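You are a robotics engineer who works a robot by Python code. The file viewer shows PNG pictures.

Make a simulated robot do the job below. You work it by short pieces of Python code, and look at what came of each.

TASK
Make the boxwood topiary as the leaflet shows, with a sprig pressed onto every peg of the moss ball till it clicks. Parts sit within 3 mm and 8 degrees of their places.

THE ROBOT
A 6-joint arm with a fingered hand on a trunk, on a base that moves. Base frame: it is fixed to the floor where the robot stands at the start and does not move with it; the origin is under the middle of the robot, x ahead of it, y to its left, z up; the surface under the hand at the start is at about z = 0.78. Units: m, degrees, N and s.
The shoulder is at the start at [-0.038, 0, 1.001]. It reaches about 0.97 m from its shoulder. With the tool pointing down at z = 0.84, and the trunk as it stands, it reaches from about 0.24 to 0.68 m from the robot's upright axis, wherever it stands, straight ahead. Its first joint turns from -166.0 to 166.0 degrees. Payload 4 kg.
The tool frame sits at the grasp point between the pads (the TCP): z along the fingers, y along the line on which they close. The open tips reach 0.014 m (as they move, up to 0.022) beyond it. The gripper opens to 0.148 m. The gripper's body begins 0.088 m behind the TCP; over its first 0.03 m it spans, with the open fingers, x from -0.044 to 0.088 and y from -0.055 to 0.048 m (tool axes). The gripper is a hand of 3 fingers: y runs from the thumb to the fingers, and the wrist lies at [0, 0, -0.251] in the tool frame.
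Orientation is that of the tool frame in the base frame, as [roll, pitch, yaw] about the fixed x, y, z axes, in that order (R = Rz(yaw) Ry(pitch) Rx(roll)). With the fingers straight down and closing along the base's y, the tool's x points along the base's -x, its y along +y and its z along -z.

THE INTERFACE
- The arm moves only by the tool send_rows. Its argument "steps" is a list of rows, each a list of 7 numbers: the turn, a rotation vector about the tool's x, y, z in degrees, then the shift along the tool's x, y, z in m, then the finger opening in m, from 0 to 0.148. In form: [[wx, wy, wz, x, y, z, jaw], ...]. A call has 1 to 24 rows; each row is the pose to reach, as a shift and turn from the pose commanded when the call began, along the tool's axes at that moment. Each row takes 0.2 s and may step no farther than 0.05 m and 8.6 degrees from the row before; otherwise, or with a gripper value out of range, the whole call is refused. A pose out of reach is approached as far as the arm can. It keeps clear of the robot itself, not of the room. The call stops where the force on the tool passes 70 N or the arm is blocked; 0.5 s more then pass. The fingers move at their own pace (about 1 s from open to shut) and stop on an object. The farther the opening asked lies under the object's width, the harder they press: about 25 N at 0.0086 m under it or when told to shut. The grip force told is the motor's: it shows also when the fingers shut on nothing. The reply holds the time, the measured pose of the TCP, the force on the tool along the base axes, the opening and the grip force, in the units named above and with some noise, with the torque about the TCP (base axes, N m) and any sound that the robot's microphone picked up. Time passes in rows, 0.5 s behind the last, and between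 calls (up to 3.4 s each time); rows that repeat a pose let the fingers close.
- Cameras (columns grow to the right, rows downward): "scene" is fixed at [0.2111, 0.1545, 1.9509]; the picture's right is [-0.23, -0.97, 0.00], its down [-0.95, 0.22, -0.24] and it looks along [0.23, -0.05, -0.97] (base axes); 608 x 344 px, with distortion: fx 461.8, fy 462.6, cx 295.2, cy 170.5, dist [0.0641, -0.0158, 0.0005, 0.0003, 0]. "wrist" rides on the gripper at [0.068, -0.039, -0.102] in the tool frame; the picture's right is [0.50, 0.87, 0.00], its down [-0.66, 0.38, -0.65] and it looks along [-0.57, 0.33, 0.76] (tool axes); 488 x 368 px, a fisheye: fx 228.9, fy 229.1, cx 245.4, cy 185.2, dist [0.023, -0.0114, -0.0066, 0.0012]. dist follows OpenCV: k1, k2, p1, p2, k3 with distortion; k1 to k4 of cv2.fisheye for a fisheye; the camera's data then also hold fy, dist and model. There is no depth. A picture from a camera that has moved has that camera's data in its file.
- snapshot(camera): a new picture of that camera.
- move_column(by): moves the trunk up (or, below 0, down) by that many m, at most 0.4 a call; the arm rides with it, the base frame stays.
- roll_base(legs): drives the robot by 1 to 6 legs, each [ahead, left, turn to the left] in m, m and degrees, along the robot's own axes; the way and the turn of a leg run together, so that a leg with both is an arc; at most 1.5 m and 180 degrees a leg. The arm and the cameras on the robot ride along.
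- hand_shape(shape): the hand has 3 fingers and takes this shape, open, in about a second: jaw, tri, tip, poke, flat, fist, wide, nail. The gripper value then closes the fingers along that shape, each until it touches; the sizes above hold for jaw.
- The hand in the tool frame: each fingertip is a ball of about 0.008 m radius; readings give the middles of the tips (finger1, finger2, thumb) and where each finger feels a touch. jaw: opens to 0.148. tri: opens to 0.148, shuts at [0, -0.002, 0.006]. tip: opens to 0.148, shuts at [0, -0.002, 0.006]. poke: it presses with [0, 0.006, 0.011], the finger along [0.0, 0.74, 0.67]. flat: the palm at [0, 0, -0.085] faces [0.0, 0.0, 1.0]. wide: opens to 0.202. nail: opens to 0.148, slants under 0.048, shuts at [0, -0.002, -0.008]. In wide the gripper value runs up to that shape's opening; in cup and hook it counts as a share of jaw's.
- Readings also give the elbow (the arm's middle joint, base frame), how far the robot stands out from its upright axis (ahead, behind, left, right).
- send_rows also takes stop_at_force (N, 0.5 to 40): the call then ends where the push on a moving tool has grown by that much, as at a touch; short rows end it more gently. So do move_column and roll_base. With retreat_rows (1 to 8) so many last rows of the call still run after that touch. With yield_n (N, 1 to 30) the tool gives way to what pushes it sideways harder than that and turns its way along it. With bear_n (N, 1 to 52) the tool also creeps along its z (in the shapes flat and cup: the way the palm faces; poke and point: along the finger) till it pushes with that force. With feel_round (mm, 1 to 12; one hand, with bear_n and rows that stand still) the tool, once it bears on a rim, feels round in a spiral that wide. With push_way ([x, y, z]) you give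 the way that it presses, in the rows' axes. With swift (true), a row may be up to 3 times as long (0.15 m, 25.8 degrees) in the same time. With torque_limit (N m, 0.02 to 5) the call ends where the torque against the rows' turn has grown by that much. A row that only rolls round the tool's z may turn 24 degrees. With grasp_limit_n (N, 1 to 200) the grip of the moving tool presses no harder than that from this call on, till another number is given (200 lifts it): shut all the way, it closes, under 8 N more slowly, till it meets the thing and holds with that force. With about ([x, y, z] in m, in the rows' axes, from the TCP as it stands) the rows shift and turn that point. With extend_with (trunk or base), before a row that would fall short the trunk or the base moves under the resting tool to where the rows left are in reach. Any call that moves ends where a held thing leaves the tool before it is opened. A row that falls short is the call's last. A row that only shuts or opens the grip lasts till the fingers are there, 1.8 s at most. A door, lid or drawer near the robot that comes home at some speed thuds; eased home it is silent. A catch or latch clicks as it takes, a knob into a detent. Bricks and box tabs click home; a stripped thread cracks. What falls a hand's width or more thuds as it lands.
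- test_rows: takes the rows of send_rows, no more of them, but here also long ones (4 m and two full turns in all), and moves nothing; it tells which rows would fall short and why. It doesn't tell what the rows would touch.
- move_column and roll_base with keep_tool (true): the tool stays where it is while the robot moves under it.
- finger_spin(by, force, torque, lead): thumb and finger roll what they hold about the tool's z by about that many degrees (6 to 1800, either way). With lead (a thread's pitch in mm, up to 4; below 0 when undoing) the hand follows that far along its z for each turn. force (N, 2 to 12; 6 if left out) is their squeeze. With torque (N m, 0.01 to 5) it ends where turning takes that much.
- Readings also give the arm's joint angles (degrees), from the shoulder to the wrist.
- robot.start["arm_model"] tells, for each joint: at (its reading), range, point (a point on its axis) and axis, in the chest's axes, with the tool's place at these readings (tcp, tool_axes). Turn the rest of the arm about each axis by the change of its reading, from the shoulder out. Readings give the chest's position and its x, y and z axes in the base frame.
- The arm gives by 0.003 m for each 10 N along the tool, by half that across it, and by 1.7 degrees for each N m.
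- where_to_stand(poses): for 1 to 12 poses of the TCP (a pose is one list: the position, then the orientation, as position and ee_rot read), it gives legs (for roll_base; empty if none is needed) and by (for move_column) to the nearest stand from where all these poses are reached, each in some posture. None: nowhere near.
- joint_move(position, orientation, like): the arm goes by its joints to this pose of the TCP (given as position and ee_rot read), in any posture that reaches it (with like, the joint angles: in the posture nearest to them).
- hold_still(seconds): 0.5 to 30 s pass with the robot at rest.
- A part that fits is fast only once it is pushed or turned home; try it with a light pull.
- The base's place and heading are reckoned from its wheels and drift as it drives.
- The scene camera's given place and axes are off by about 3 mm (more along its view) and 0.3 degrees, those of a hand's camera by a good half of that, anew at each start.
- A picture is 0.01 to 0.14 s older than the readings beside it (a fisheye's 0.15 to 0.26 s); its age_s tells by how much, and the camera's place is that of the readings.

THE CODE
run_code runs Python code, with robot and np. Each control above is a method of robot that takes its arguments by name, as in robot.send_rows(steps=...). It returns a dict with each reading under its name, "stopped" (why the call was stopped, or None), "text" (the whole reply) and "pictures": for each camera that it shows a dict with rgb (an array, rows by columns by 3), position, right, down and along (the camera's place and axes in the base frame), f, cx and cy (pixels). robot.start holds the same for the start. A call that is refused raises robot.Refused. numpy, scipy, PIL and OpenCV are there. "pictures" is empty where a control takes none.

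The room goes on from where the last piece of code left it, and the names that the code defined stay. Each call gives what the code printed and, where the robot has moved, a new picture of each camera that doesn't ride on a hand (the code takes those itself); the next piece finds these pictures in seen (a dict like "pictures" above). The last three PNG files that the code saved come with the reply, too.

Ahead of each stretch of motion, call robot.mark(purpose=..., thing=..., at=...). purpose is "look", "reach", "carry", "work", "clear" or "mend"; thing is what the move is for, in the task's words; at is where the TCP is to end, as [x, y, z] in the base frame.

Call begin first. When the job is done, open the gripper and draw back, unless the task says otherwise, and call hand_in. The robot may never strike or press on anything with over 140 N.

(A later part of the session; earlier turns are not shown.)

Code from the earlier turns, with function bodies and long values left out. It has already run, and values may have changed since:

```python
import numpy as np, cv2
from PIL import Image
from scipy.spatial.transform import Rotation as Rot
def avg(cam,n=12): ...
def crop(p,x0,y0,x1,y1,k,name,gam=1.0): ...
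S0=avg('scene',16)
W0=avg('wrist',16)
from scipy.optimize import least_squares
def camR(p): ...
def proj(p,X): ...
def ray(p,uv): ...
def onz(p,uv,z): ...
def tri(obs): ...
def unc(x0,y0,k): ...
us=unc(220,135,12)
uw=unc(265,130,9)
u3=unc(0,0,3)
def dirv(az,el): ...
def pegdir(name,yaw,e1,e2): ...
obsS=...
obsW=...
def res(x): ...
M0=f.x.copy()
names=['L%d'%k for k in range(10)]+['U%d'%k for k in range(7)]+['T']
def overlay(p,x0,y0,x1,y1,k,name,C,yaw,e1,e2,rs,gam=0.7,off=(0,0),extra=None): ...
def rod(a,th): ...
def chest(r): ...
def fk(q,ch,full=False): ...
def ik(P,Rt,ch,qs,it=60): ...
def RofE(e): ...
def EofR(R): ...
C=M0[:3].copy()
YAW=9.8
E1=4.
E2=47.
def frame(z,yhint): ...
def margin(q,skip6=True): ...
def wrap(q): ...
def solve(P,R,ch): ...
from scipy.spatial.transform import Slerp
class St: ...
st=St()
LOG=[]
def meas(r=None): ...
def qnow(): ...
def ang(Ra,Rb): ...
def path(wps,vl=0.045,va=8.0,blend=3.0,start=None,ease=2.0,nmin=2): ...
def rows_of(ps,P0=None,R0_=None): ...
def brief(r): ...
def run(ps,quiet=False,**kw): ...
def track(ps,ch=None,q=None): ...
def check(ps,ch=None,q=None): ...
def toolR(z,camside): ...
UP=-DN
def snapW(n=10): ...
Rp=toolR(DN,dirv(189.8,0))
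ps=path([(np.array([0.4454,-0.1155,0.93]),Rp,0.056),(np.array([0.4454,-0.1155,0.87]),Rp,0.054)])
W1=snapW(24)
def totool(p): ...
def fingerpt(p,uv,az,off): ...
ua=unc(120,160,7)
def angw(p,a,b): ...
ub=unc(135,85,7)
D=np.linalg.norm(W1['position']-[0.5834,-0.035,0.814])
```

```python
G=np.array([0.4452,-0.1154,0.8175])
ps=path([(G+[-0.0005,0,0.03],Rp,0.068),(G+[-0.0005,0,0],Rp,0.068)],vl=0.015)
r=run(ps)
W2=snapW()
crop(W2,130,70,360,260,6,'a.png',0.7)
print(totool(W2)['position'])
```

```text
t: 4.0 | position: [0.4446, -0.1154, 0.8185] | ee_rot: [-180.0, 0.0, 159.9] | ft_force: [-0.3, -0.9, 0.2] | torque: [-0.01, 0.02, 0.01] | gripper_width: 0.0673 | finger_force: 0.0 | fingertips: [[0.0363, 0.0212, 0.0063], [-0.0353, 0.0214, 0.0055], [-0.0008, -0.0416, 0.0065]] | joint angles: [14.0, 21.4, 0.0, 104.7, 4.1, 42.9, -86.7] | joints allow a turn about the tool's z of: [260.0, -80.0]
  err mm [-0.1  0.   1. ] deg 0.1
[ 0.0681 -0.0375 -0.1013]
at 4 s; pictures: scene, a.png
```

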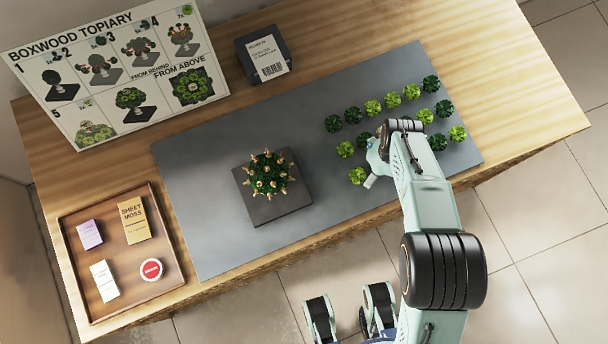

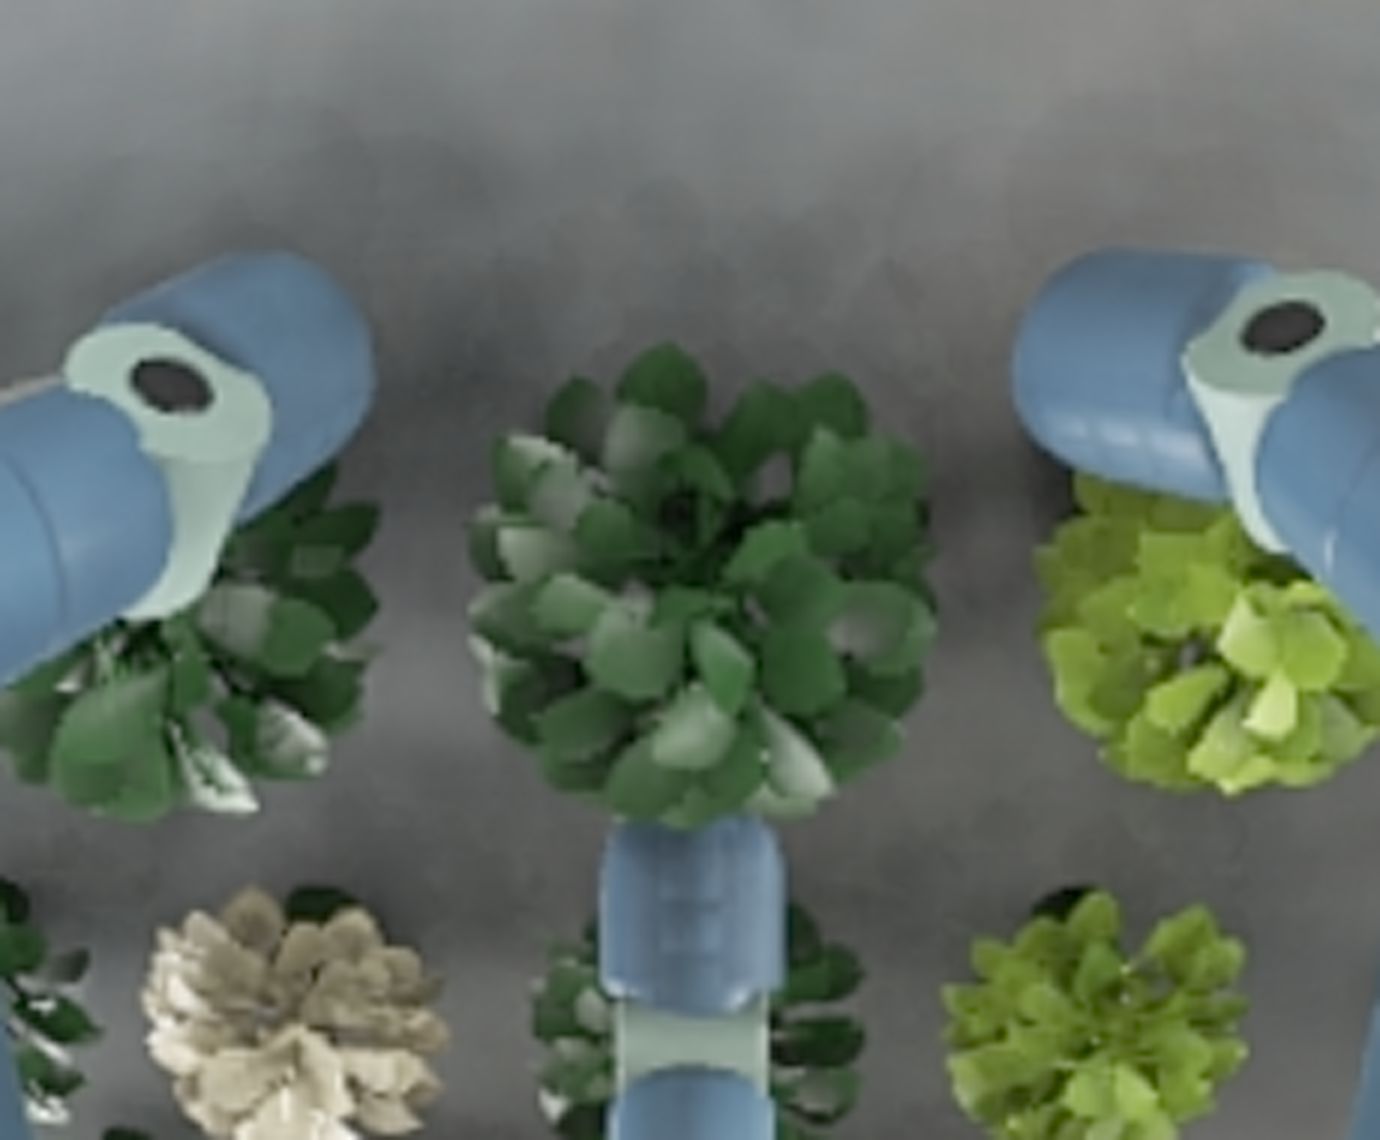

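```python
W2=snapW(24)
crop(W2,120,205,350,310,7,'a.png',0.5)
crop(W2,0,0,488,368,3,'b.png',0.7)
uc=unc(130,70,6)
print(tri([(W1,ub(791,272)),(W2,uc(702,588))]))
print('leaf tip',tri([(W1,ub(757,60)),(W2,uc(667,343))]),tri([(W1,ub(897,85)),(W2,uc(835,373))]),tri([(W1,ub(685,86)),(W2,uc(578,378))]))
print('top leaf',tri([(W1,ub(765,370)),(W2,uc(690,727))]),tri([(W1,ub(805,305)),(W2,uc(722,660))]),tri([(W1,ub(730,293)),(W2,uc(635,648))]),tri([(W1,ub(905,437)),(W2,uc(830,792))]))
print('stem',tri([(W1,ua(487,200)),(W2,uc(320,910))]))
```

```text
(array([ 0.4473, -0.1134,  0.8103]), [np.float64(0.0009359940097881218), np.float64(0.0009359940097880651)])
leaf tip (array([ 0.4271, -0.1206,  0.7987]), [np.float64(0.0011280056123573533), np.float64(0.001128005612357316)]) (array([ 0.425 , -0.1052,  0.8044]), [np.float64(0.0014328738625315172), np.float64(0.001432873862531527)]) (array([ 0.4306, -0.1284,  0.8016]), [np.float64(0.0008439861723675749), np.float64(0.0008439861723675717)])
top leaf (array([ 0.4508, -0.1148,  0.8273]), [np.float64(0.0017667902709332386), np.float64(0.0017667902709332611)]) (array([ 0.4432, -0.1126,  0.8263]), [np.float64(0.0011286125112160825), np.float64(0.0011286125112160916)]) (array([ 0.4436, -0.1203,  0.8257]), [np.float64(0.0011289913845771431), np.float64(0.0011289913845771479)]) (array([ 0.4557, -0.0997,  0.8283]), [np.float64(0.000939835352498609), np.float64(0.0009398353524985569)])
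stem (array([ 0.5824, -0.1673,  0.7479]), [np.float64(0.002327203372742397), np.float64(0.0023272033727423343)])
at 4 s; pictures: a.png, b.png
```

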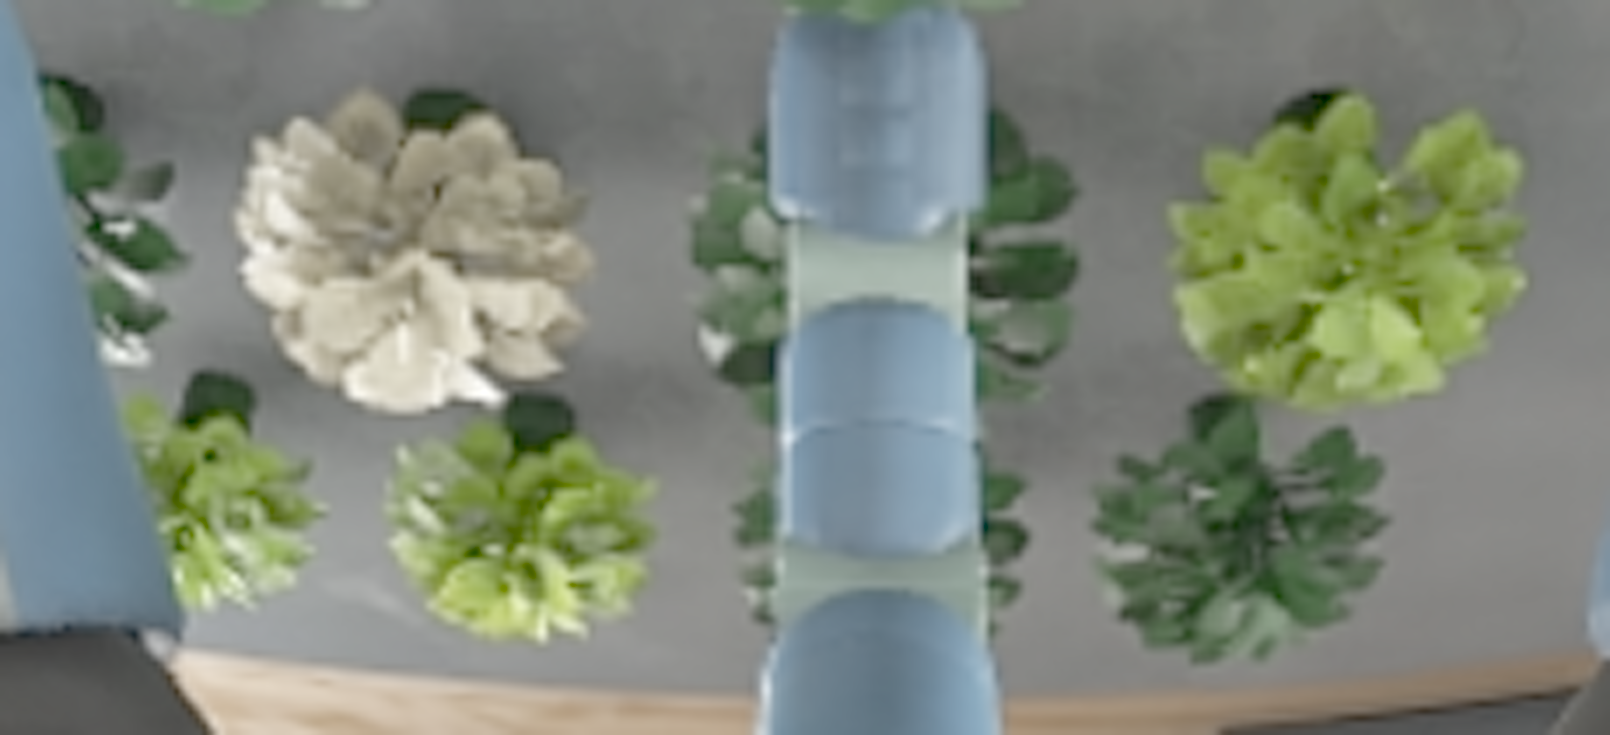

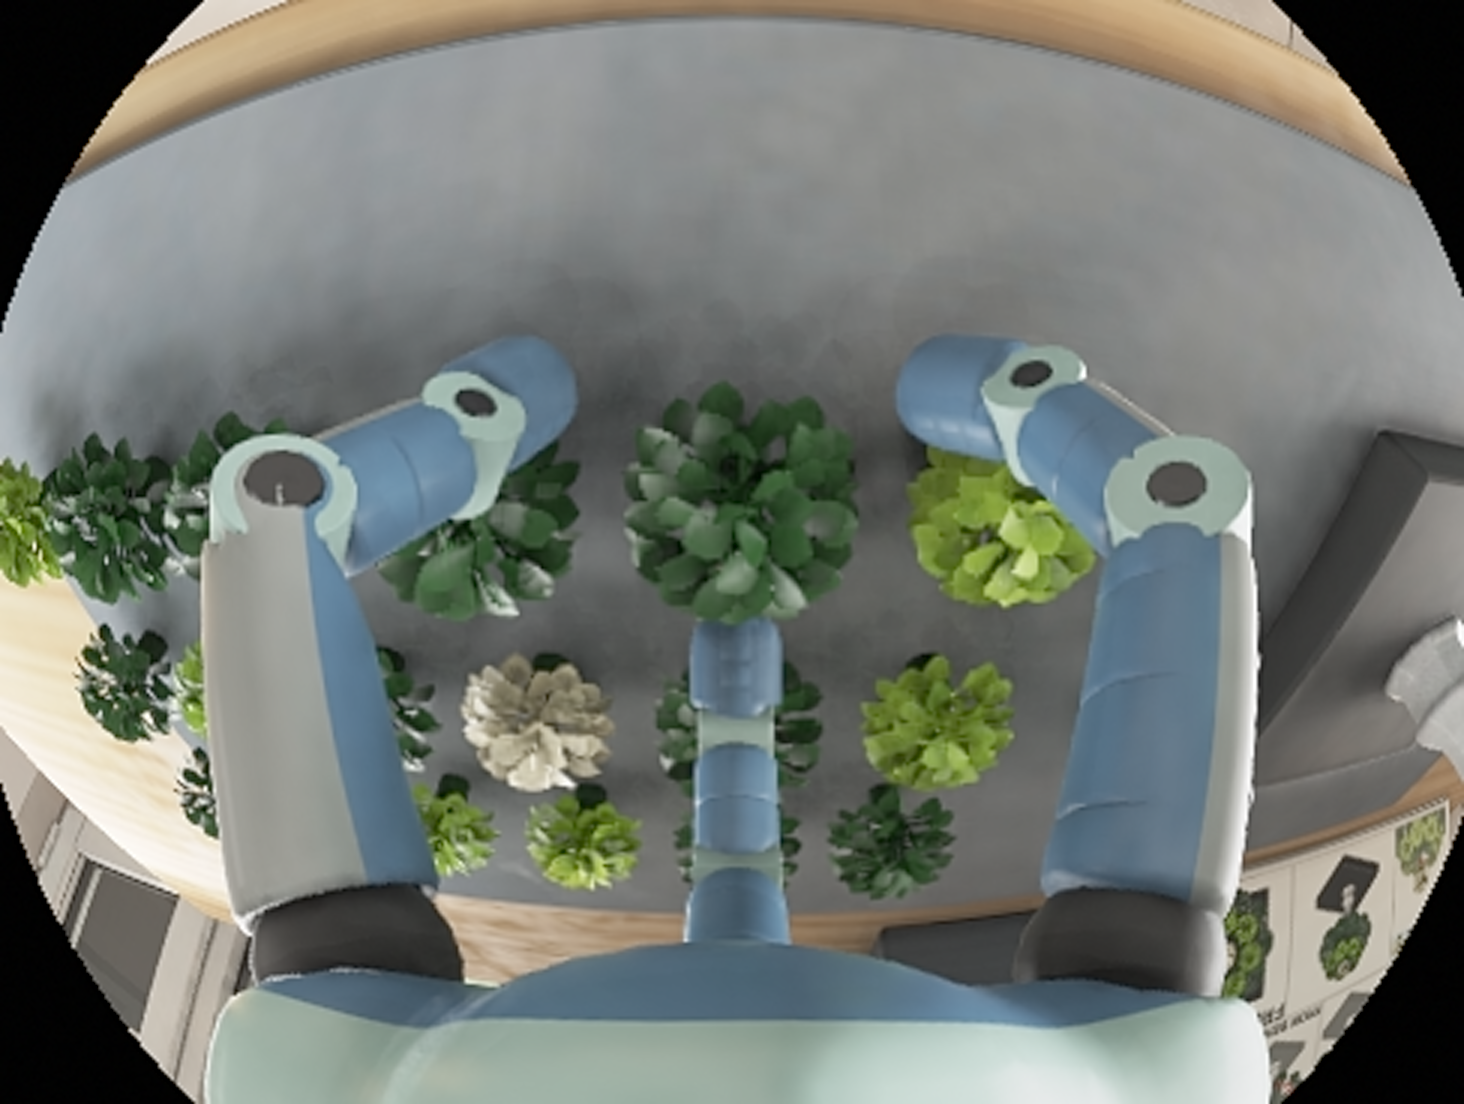

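```python
r=run([(st.P,st.R,0.0)]*2,grasp_limit_n=7)
W3=snapW()
crop(W3,130,70,360,260,6,'a.png',0.7)
```

```text
t: 6.2 | position: [0.4449, -0.1156, 0.8184] | ee_rot: [-180.0, 0.0, 159.9] | ft_force: [0.6, -0.9, -0.1] | mean force: [0.24, -0.19, -0.03] | torque: [-0.02, 0.0, 0.01] | gripper_width: 0.0351 | finger_force: 4.8 | fingertips: [[0.0221, 0.0123, 0.0057], [-0.0246, 0.0152, 0.0058], [-0.0005, -0.0221, 0.0063]] | touch: [[0.0162, 0.0109, 0.005], [-0.0186, 0.0131, 0.0057], [-0.0013, -0.0167, 0.0057]] | joint angles: [14.0, 21.4, 0.0, 104.7, 4.0, 42.9, -86.6] | joints allow a turn about the tool's z of: [260.0, -80.0]
  err mm [ 0.2 -0.2  0.9] deg 0.1
at 6 s; pictures: scene, a.png
```

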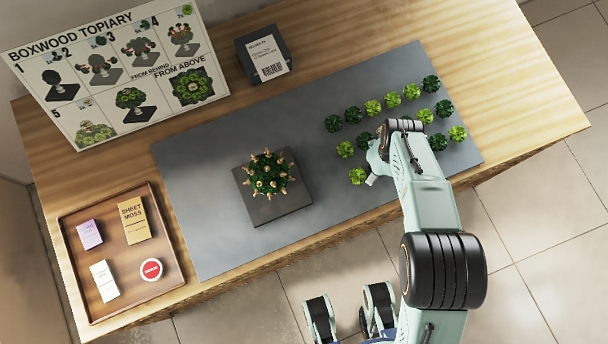

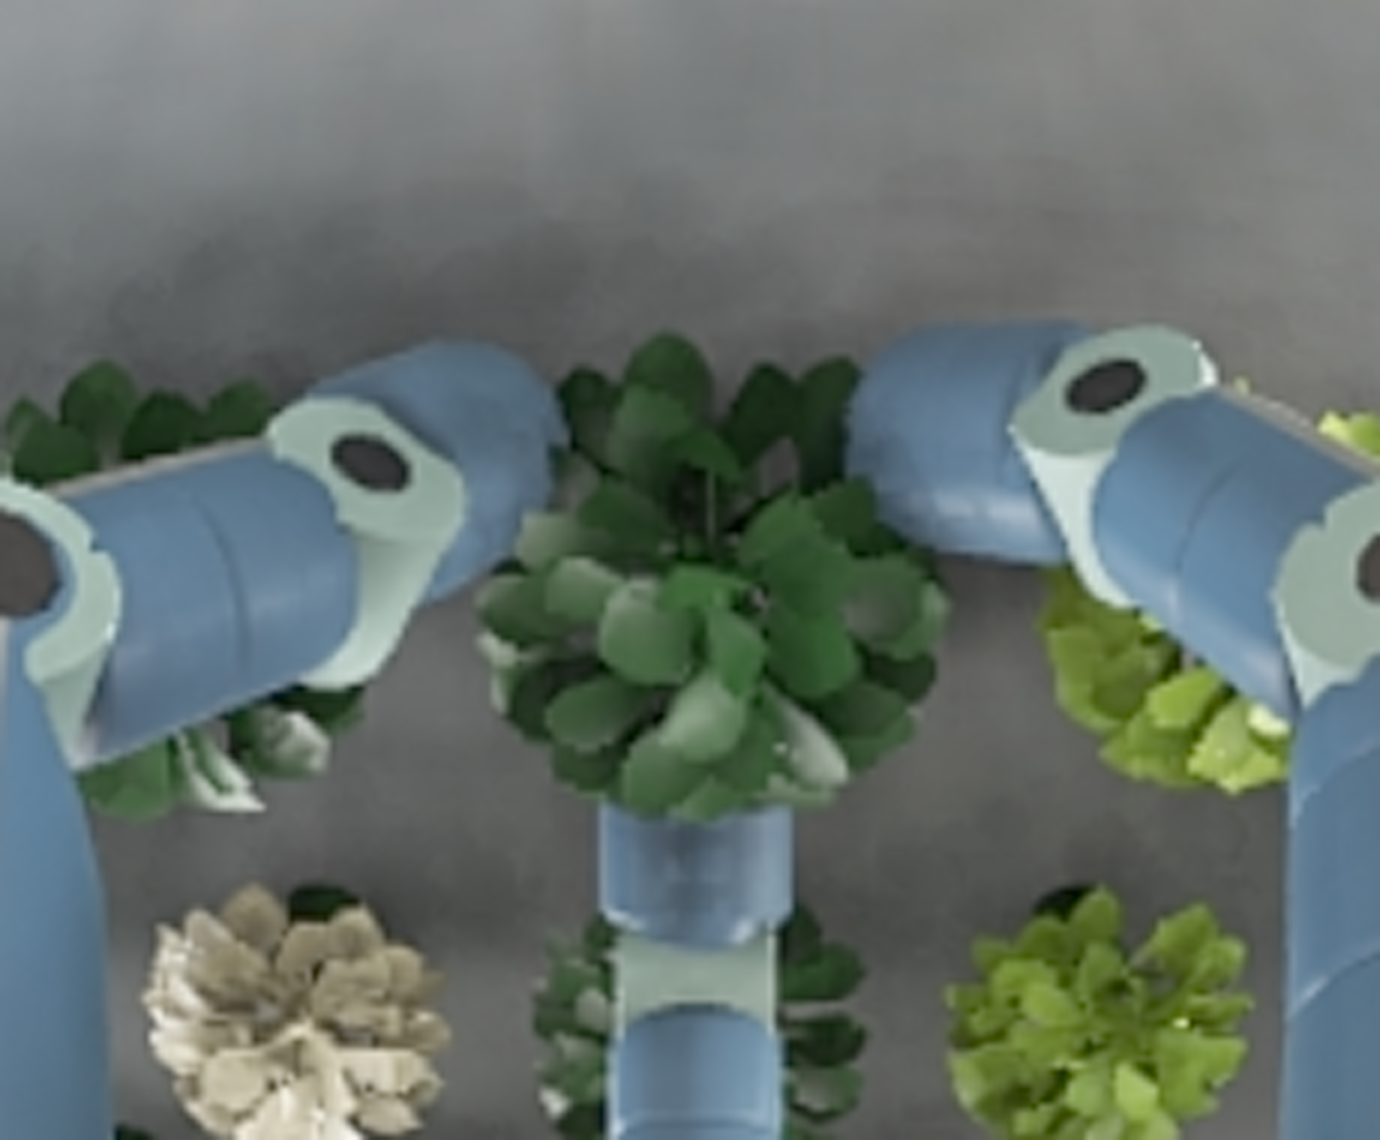

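```python
def circ(T):
    T=np.array(T);a,b,c=T;n=np.cross(b-a,c-a)
    X=np.linalg.solve(np.array([b-a,c-a,n]),[(b@b-a@a)/2,(c@c-a@a)/2,n@a]);return X,np.linalg.norm(X-a)
print(circ(st.r['fingertips']),circ(st.r['touch']))
def pegR(n,roll,tilt=0):
    d=pegdir(n,YAW,E1+tilt,E2+tilt); side=np.cross(UP,d); side/=np.linalg.norm(side); up=np.cross(d,side)
    return toolR(-d,up*np.cos(np.radians(roll))+side*np.sin(np.radians(roll)))
d=pegdir('L3',YAW,E1,E2); R1=pegR('L3',0); P1=C+d*0.118
Rm=Slerp([0,1],Rot.from_matrix([st.R,R1]))(0.15).as_matrix()
ps=path([(st.P+[0,0,0.05],st.R,0),(st.P+[-0.01,0.02,0.10],Rm,0),(C+d*0.16,R1,0),(P1,R1,0)],vl=0.035)
Q=check(ps); print(robot.test_rows(steps=rows_of(ps))['text'])
robot.mark(purpose='carry',thing='dark sprig',at=list(C+d*0.078))
r=run(ps,grasp_limit_n=20)
print(circ(st.r['fingertips']),circ(st.r['touch']))
W4=snapW(16);S4=avg('scene',8)
crop(W4,0,0,488,368,3,'a.png',0.7)
overlay(W4,165,130,325,330,6,'b.png',C,YAW,E1,E2,[0.05,0.061])
crop(S4,220,135,340,255,10,'c.png',0.7)
```

```text
(array([-0.0019,  0.0034,  0.0059]), np.float64(0.025576361565769444)) (array([-0.0018,  0.0029,  0.0055]), np.float64(0.019655879864508393))
rows 22 ik err 0.0 margins [131.  91.  18.  74.  22.  86.] max dq [3.8 2.2 5.2 6.5 8.4 3.1] end [ 27.  24. 129.  90.  91. -44.]
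every row is in reach
fingertips at the last pose, as now bent (base frame): [[0.431, 0.05, 0.963], [0.411, 0.058, 0.92], [0.395, 0.069, 0.961]]
t: 11.0 | position: [0.4089, 0.0547, 0.9517] | ee_rot: [-98.2, -59.3, -19.1] | ft_force: [-0.3, -0.1, -0.5] | torque: [-0.03, 0.0, 0.04] | gripper_width: 0.0349 | finger_force: 14.0 | fingertips: [[0.0218, 0.0122, 0.005], [-0.0245, 0.0144, 0.0048], [-0.0002, -0.0196, 0.0051]] | touch: [[0.016, 0.0113, 0.0055], [-0.0202, 0.0131, 0.006], [-0.0013, -0.0156, 0.0051]] | joint angles: [26.9, 24.0, 0.0, 129.2, 89.9, 91.0, -43.1] | joints allow a turn about the tool's z of: [210.0, -120.0]
  err mm [-0.3  1.   2.5] deg 0.47
(array([-0.0017,  0.005 ,  0.0049]), np.float64(0.024628033735722022)) (array([-0.0025,  0.0042,  0.0056]), np.float64(0.019823521423211636))
at 11 s; pictures: scene, a.png, b.png, c.png
```

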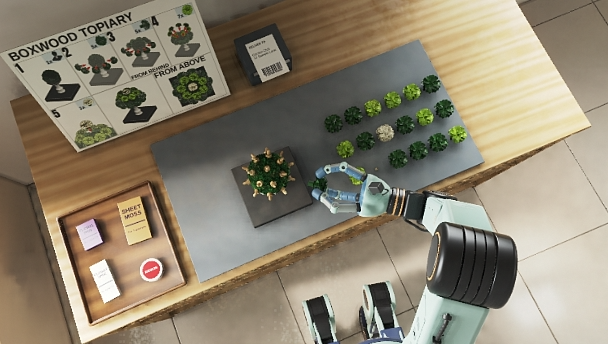

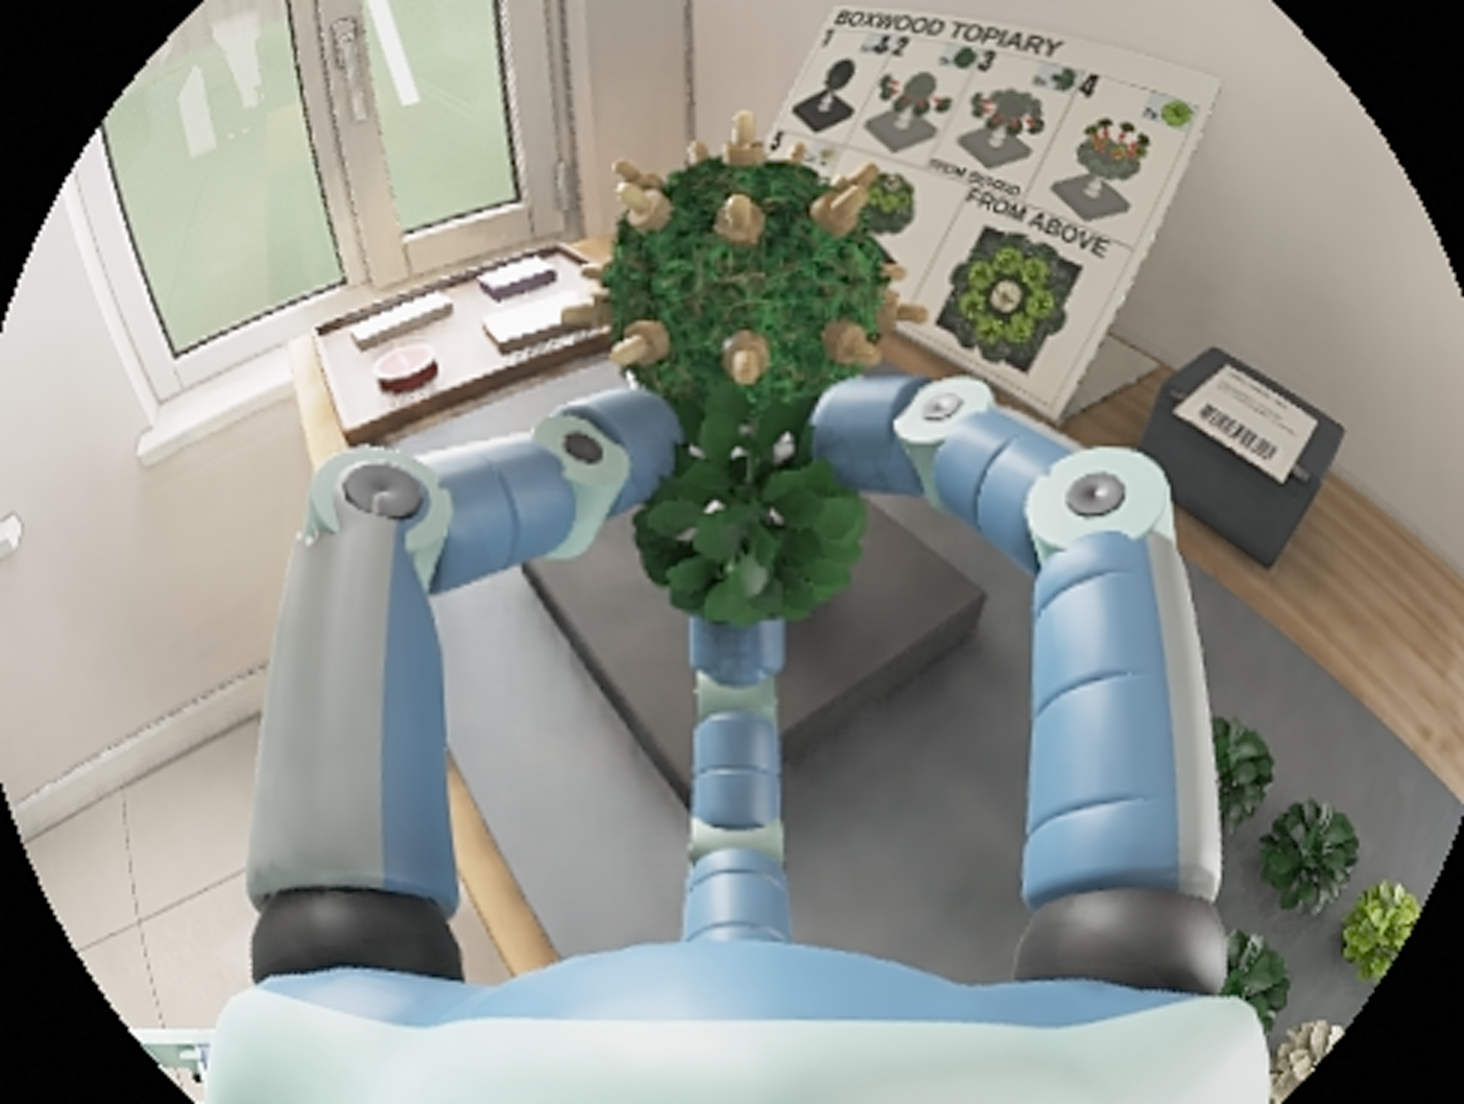

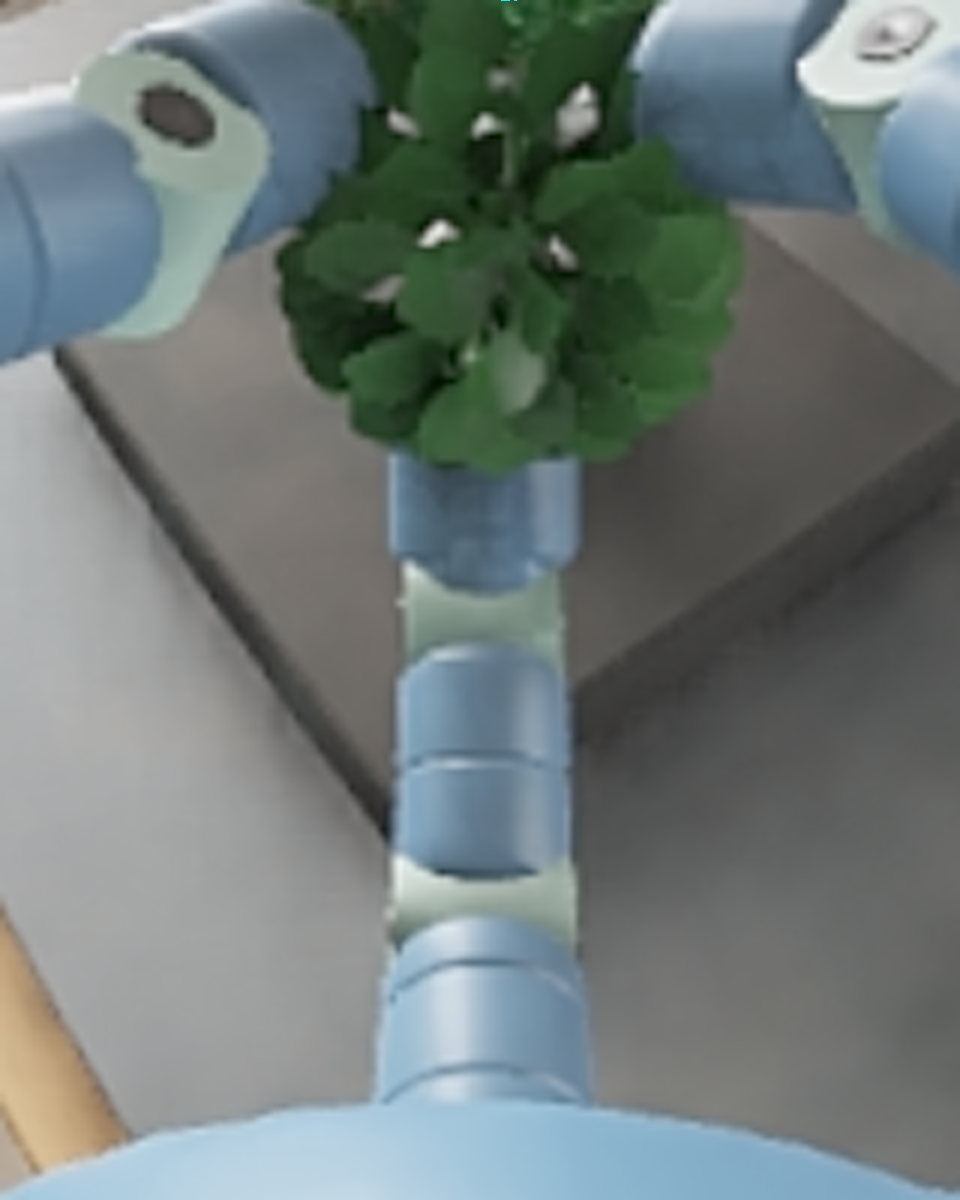

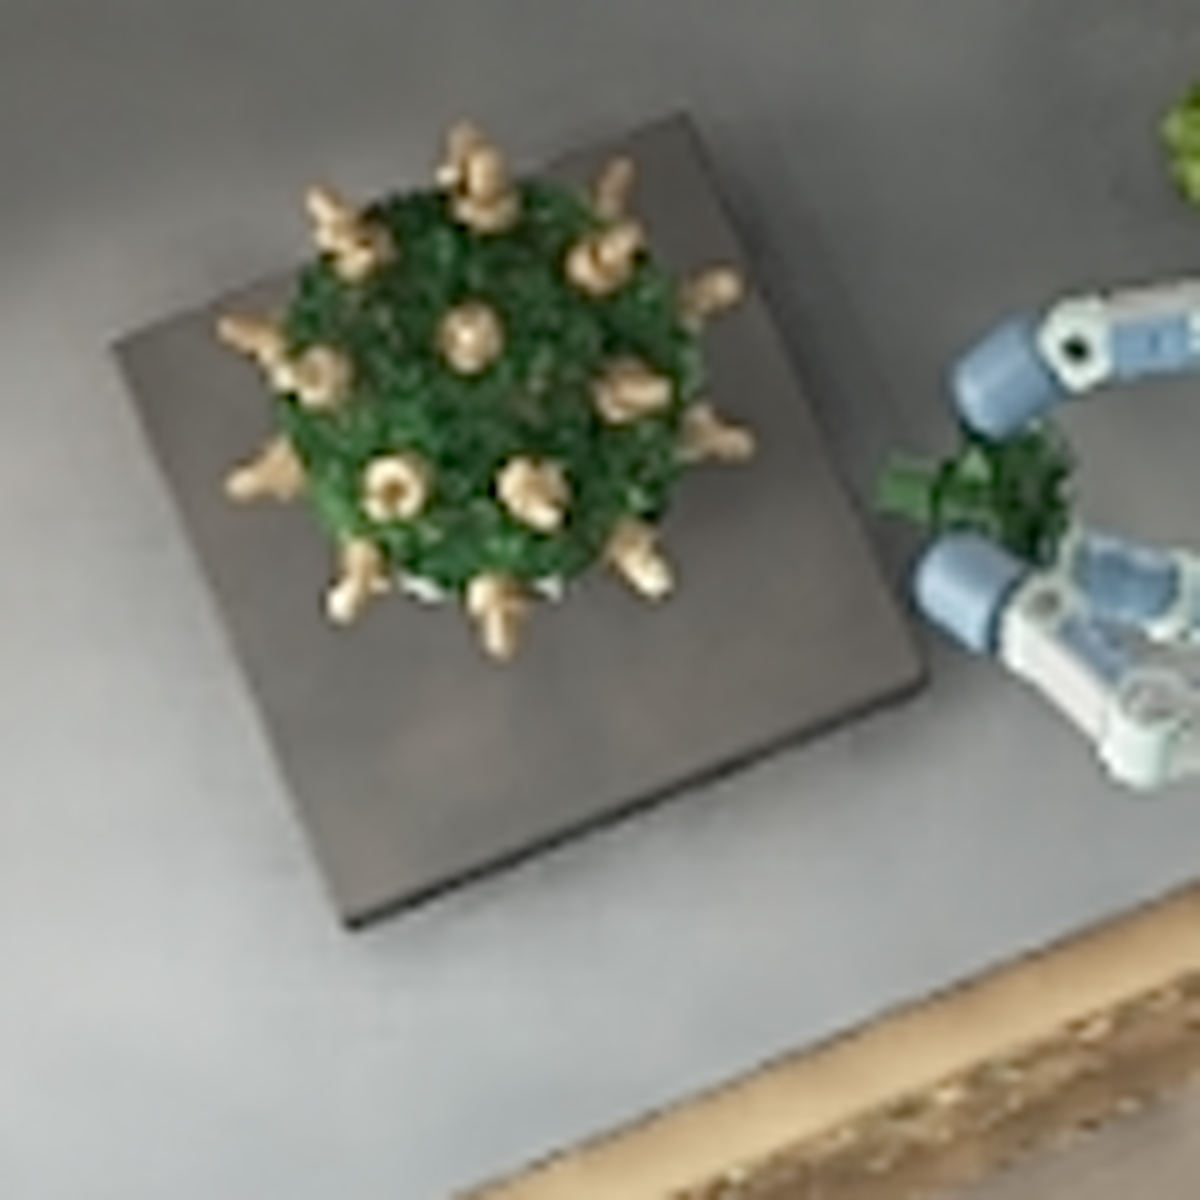

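```python
W4=snapW(30)
crop(W4,180,30,315,140,11,'a.png',0.7)
overlay(W4,180,30,315,140,11,'b.png',C,YAW,E1,E2,[0.05,0.061])
crop(W4,255,0,415,145,9,'c.png',0.8)
```

```text
at 11 s; pictures: a.png, b.png, c.png
```

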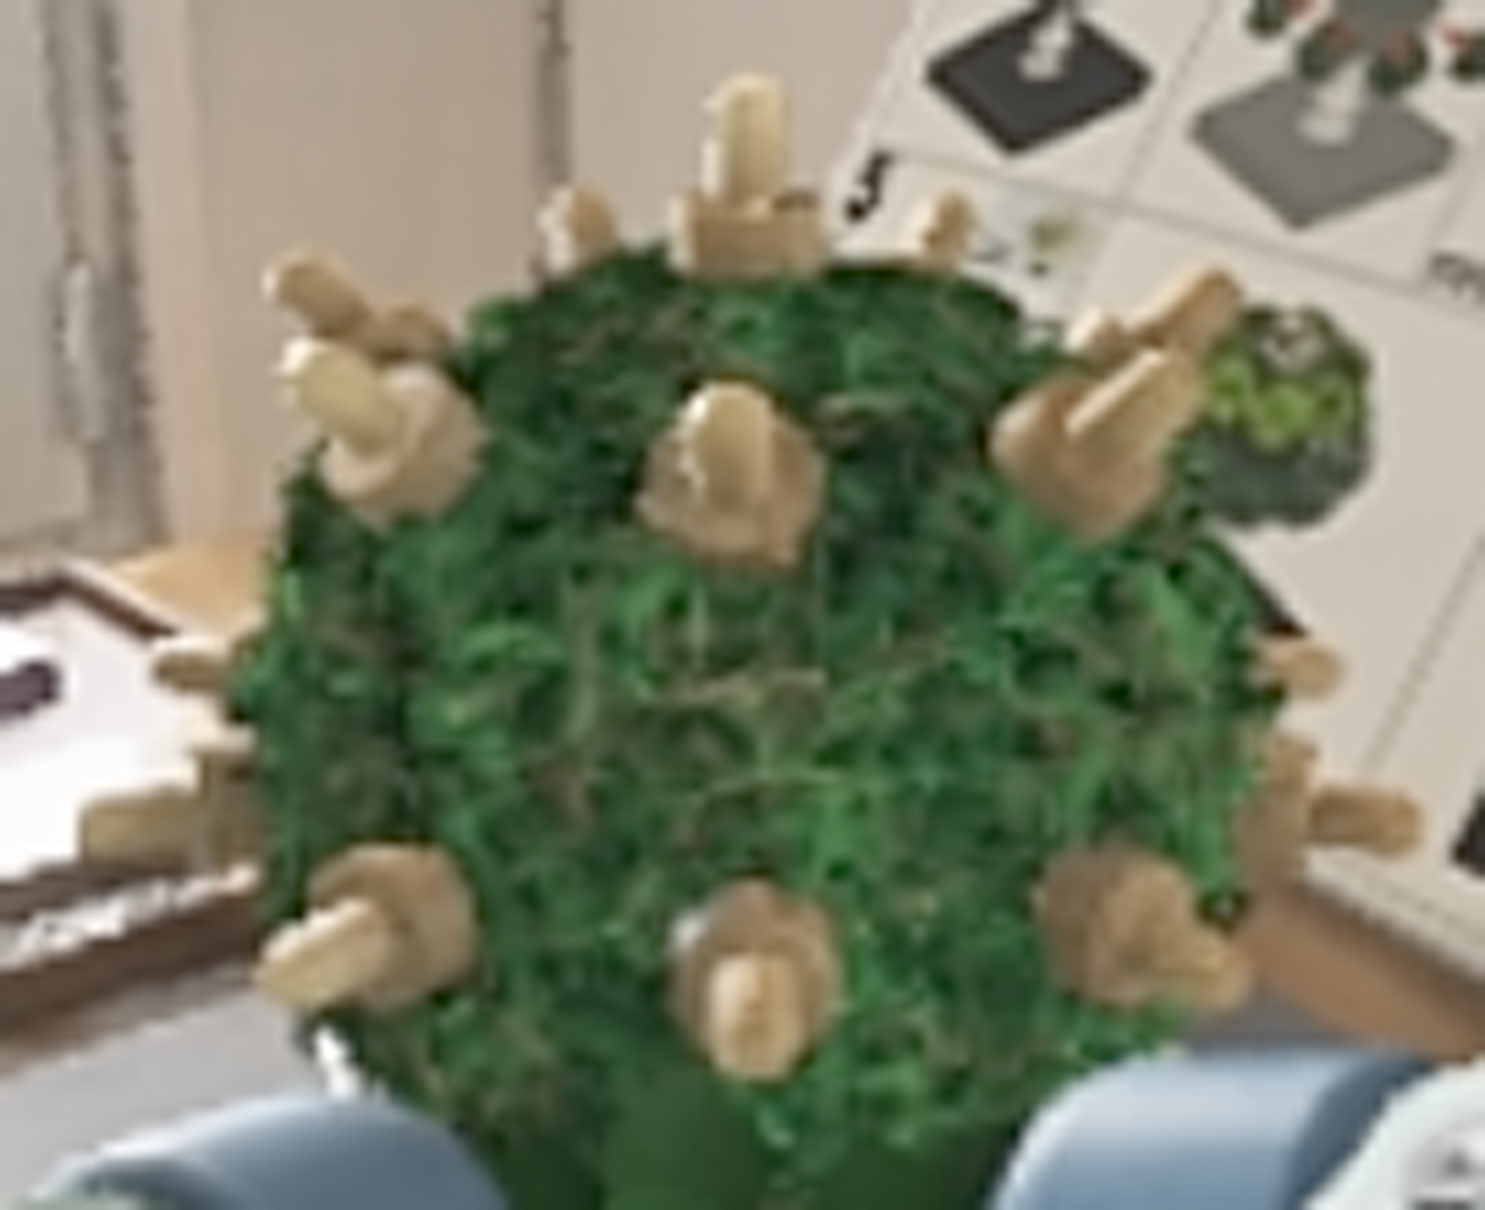

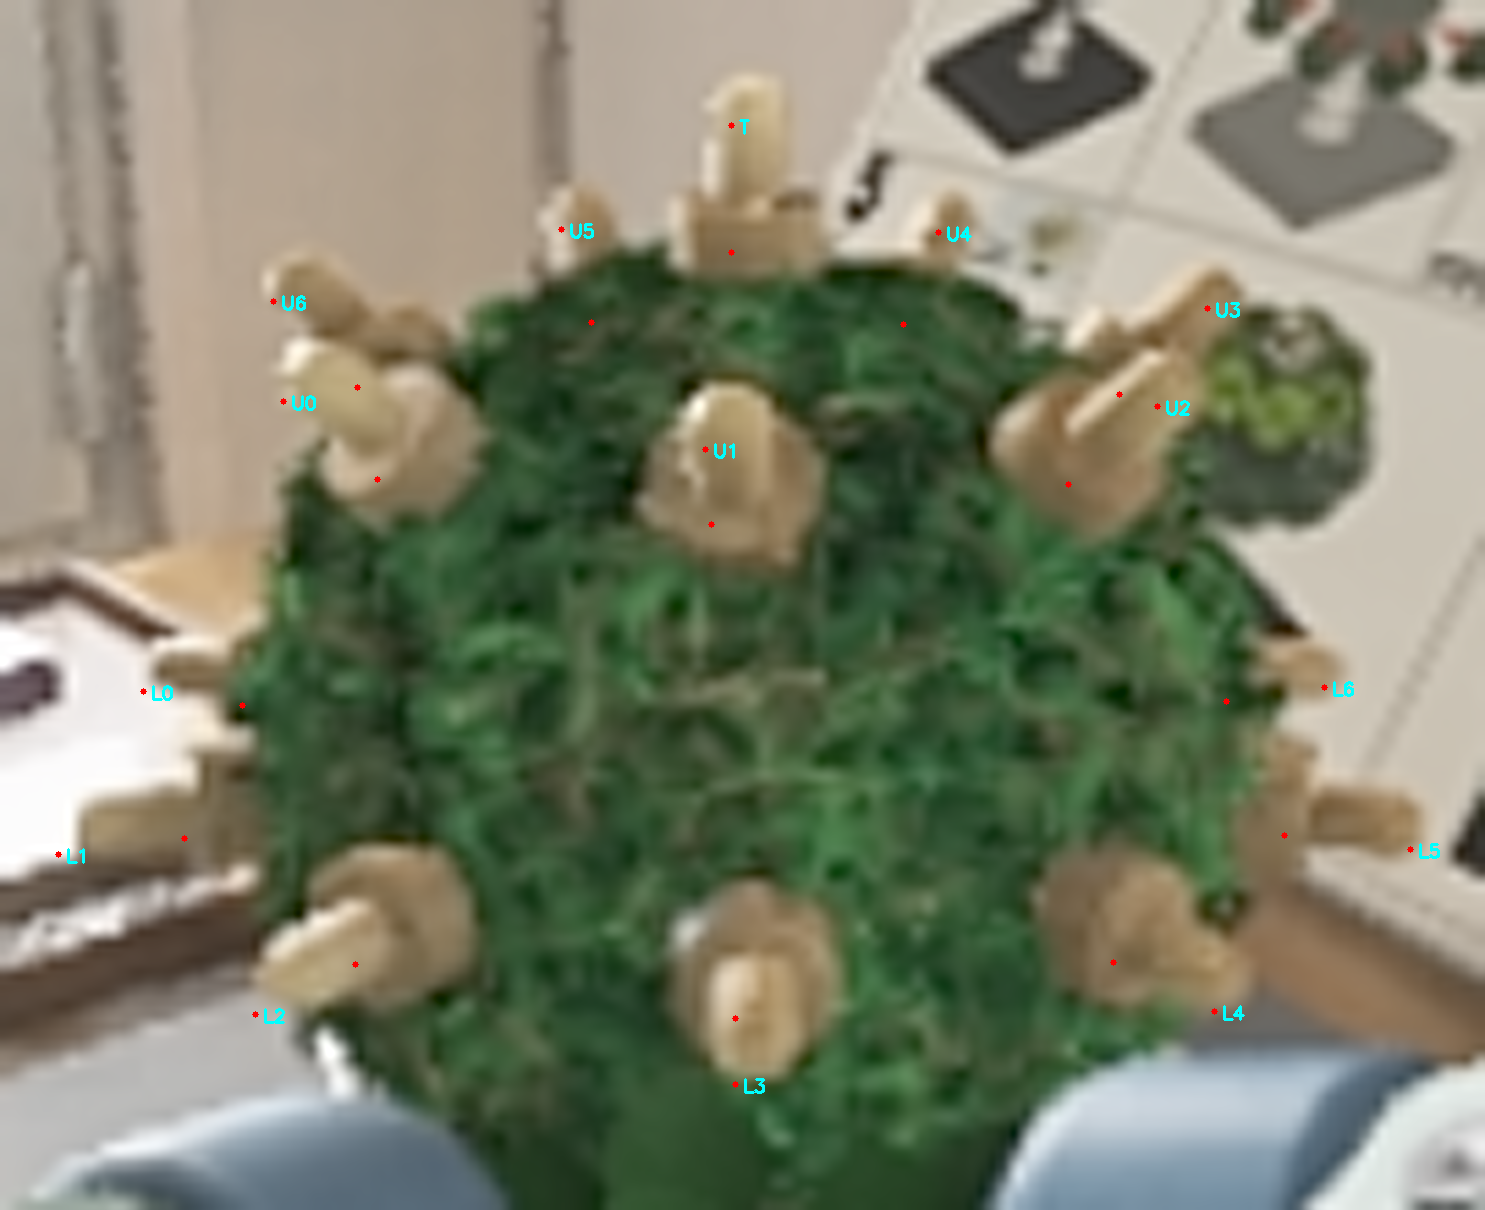

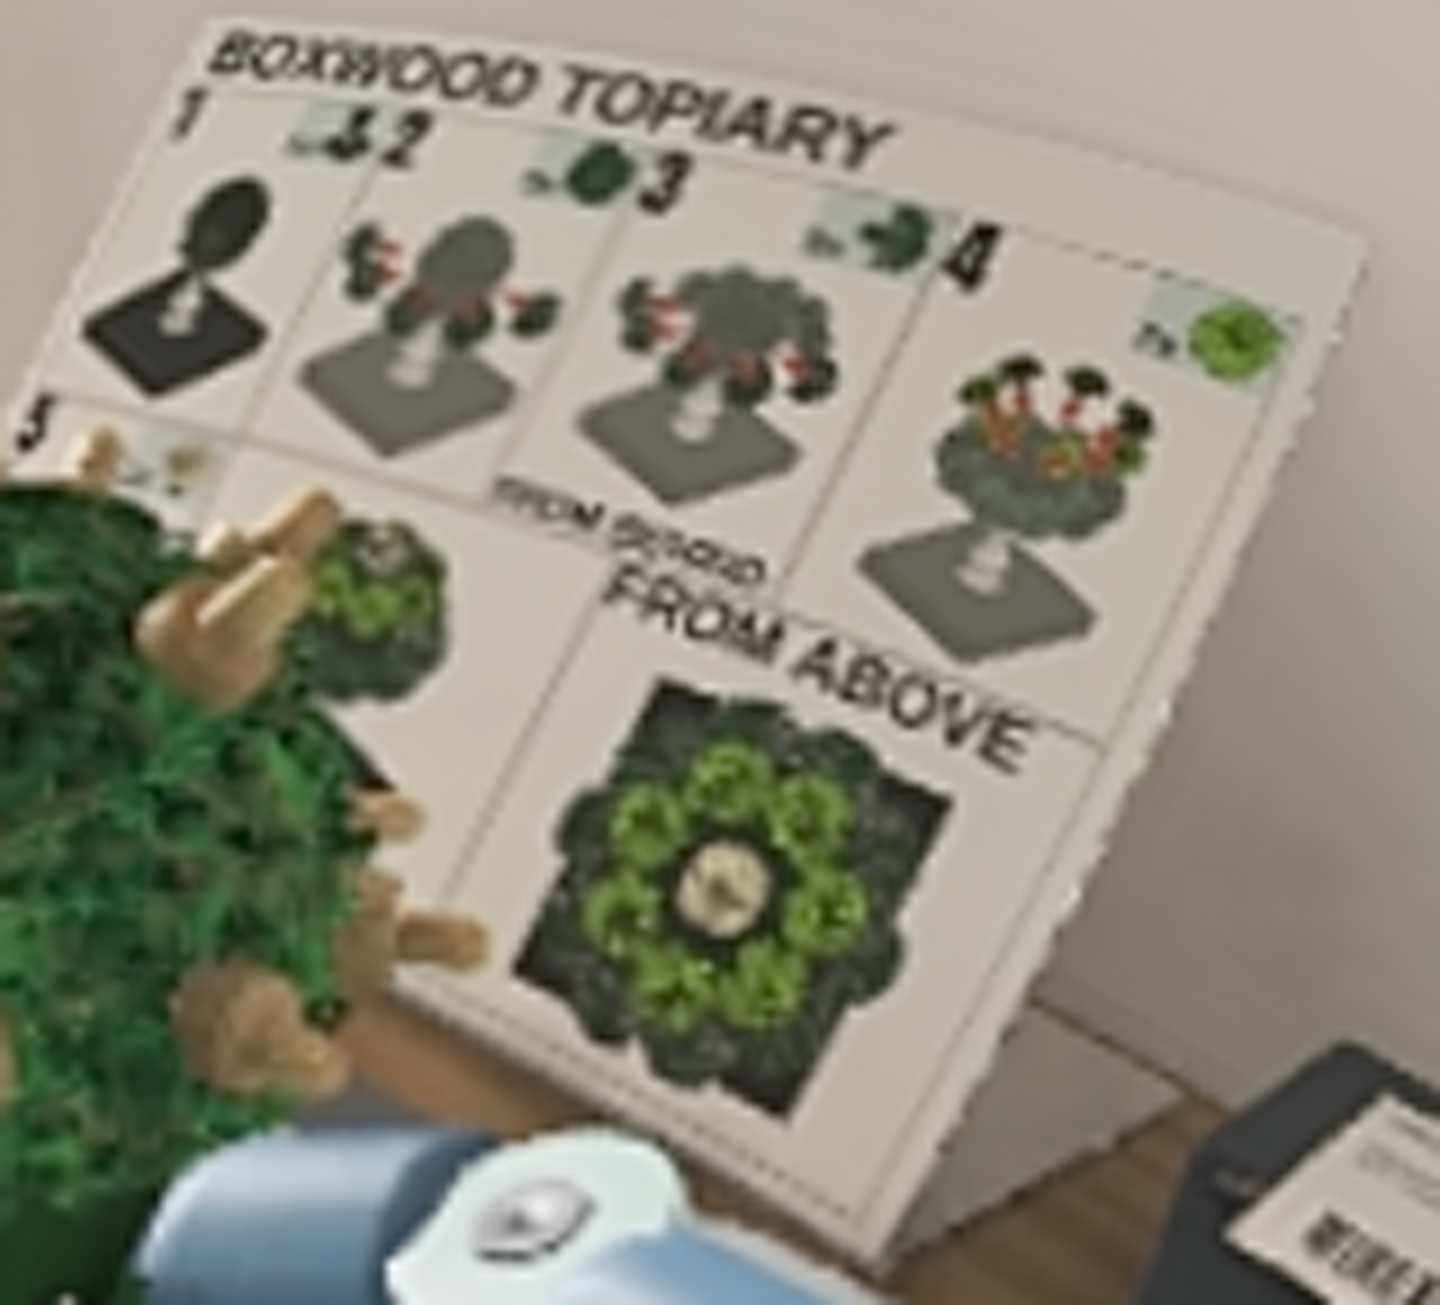

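```python
for l in LOG: print(l['robot x, y, heading'],l['chest position'],l['chest axes'][0])
u4=unc(180,30,11)
tip4={'T':(748,80),'U1':(727,412),'U0':(308,362),'U2':(1180,368),'U6':(290,272),'U3':(1225,285),'U5':(575,200),'U4':(953,205),'L3':(757,1040),'L2':(285,985),'L4':(1225,980),'L1':(88,832),'L5':(1412,822),'L0':(160,668),'L6':(1330,668)}
col4={'T':(750,210),'U1':(733,480),'U0':(385,435),'U2':(1095,445),'L3':(756,987),'L2':(372,935),'L4':(1130,937),'L1':(200,815),'L5':(1300,812)}
def res(x):
    Cc=x[:3];yaw,e1,e2,rc,rt=x[3:8];r=[]
    for o,rr in [(tip4,rt),(col4,rc)]:
        for n,uv in o.items(): r+=list(proj(W4,Cc+pegdir(n,yaw,e1,e2)*rr)[0]-np.array(u4(*uv)))
    for p,o,u,off in [(S0,obsS,us,x[8:10]),(W0,obsW,uw,x[10:12])]:
        for n,(ty,uv) in o.items():
            r+=list(0.7*(proj(p,Cc+pegdir(n,yaw,e1,e2)*(rc-0.001 if ty=='c' else rt-0.001))[0]+off-np.array(u(*uv))))
    return np.r_[r,x[8:10]*0.15,x[10:12]*0.5]
f=least_squares(res,M0);print(f.x,np.std(f.fun));print(f.fun[:48].reshape(-1,2).round(2).T)
M1=f.x.copy()
def basis(d):
    a=np.cross(d,[0.3,0.1,1.]) if abs(d[2])<0.9 else np.cross(d,[1.,0,0]); a/=np.linalg.norm(a); return a,np.cross(d,a)
def cyl_outline(p,A,d,r0,r1,rad):
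    a,b=basis(d); t=np.linspace(0,2*np.pi,40); ring=rad*(np.outer(np.cos(t),a)+np.outer(np.sin(t),b))
    return proj(p,np.r_[A+d*r0+ring,A+d*r1+ring])
def draw(p,box,k,name,cyls,gam=0.7,pts=None,off=(0,0)):
    x0,y0,x1,y1=box
    im=cv2.resize(np.asarray(p['rgb'],np.float32)[y0:y1,x0:x1],None,fx=k,fy=k,interpolation=cv2.INTER_CUBIC)
    im=np.ascontiguousarray((255*(np.clip(im,0,255)/255)**gam).astype(np.uint8))
    for c in cyls:
        q=(cyl_outline(p,*c[:5])+off-[x0,y0]+.5)*k-.5
        cv2.polylines(im,[cv2.convexHull(np.round(q).astype(np.int32))],True,c[5] if len(c)>5 else (255,0,0),1)
    if pts is not None:
        for a in (proj(p,pts)+off-[x0,y0]+.5)*k-.5: cv2.circle(im,tuple(np.round(a).astype(int)),3,(255,255,0),-1)
    if name: Image.fromarray(im).save(name)
    return im
cy=[]
for n in names:
    d=pegdir(n,*M1[3:6])
    if d@(W4['position']-M1[:3])/0.23>-0.4: cy+=[(M1[:3],d,M1[6],M1[7],0.003),(M1[:3],d,M1[6]-0.005,M1[6],0.0063,(0,0,255))]
draw(W4,(180,30,315,140),11,'a.png',cy);
```

```text
[0.0005, -0.0026, -0.2] [-0.0674, -0.0002, 1.0061] [0.9806, 0.0, -0.1961]
[0.0005, -0.0026, -0.2] [-0.0675, -0.0002, 1.0061] [0.9806, 0.0, -0.196]
[0.0005, -0.0026, -0.2] [-0.0674, -0.0003, 1.0061] [0.9806, 0.0, -0.1961]
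[0.0005, -0.0026, -0.2] [-0.0675, -0.0002, 1.0061] [0.9806, 0.0, -0.196]
[ 0.4643  0.1624  0.9436  9.9083  1.8914 46.0671  0.0506  0.0608  1.6563  2.4851 -0.9557 -1.5168] 0.2621209445954502
[[ 0.09  0.04 -0.58 -0.24 -0.15 -0.13  0.05 -0.07  0.01 -0.14  0.09 -0.29  0.39  0.4   0.03 -0.07 -0.08  0.33 -0.14 -0.03  0.21  0.32  0.    0.1 ]
 [ 0.86 -0.16  0.27  0.31 -0.08 -0.57  0.21  0.05  0.89 -0.2   0.02 -0.27  0.31  0.32  0.03 -0.38 -0.03  0.09 -0.26 -0.07 -0.06 -0.42 -0.33 -0.33]]
at 11 s; pictures: a.png
```

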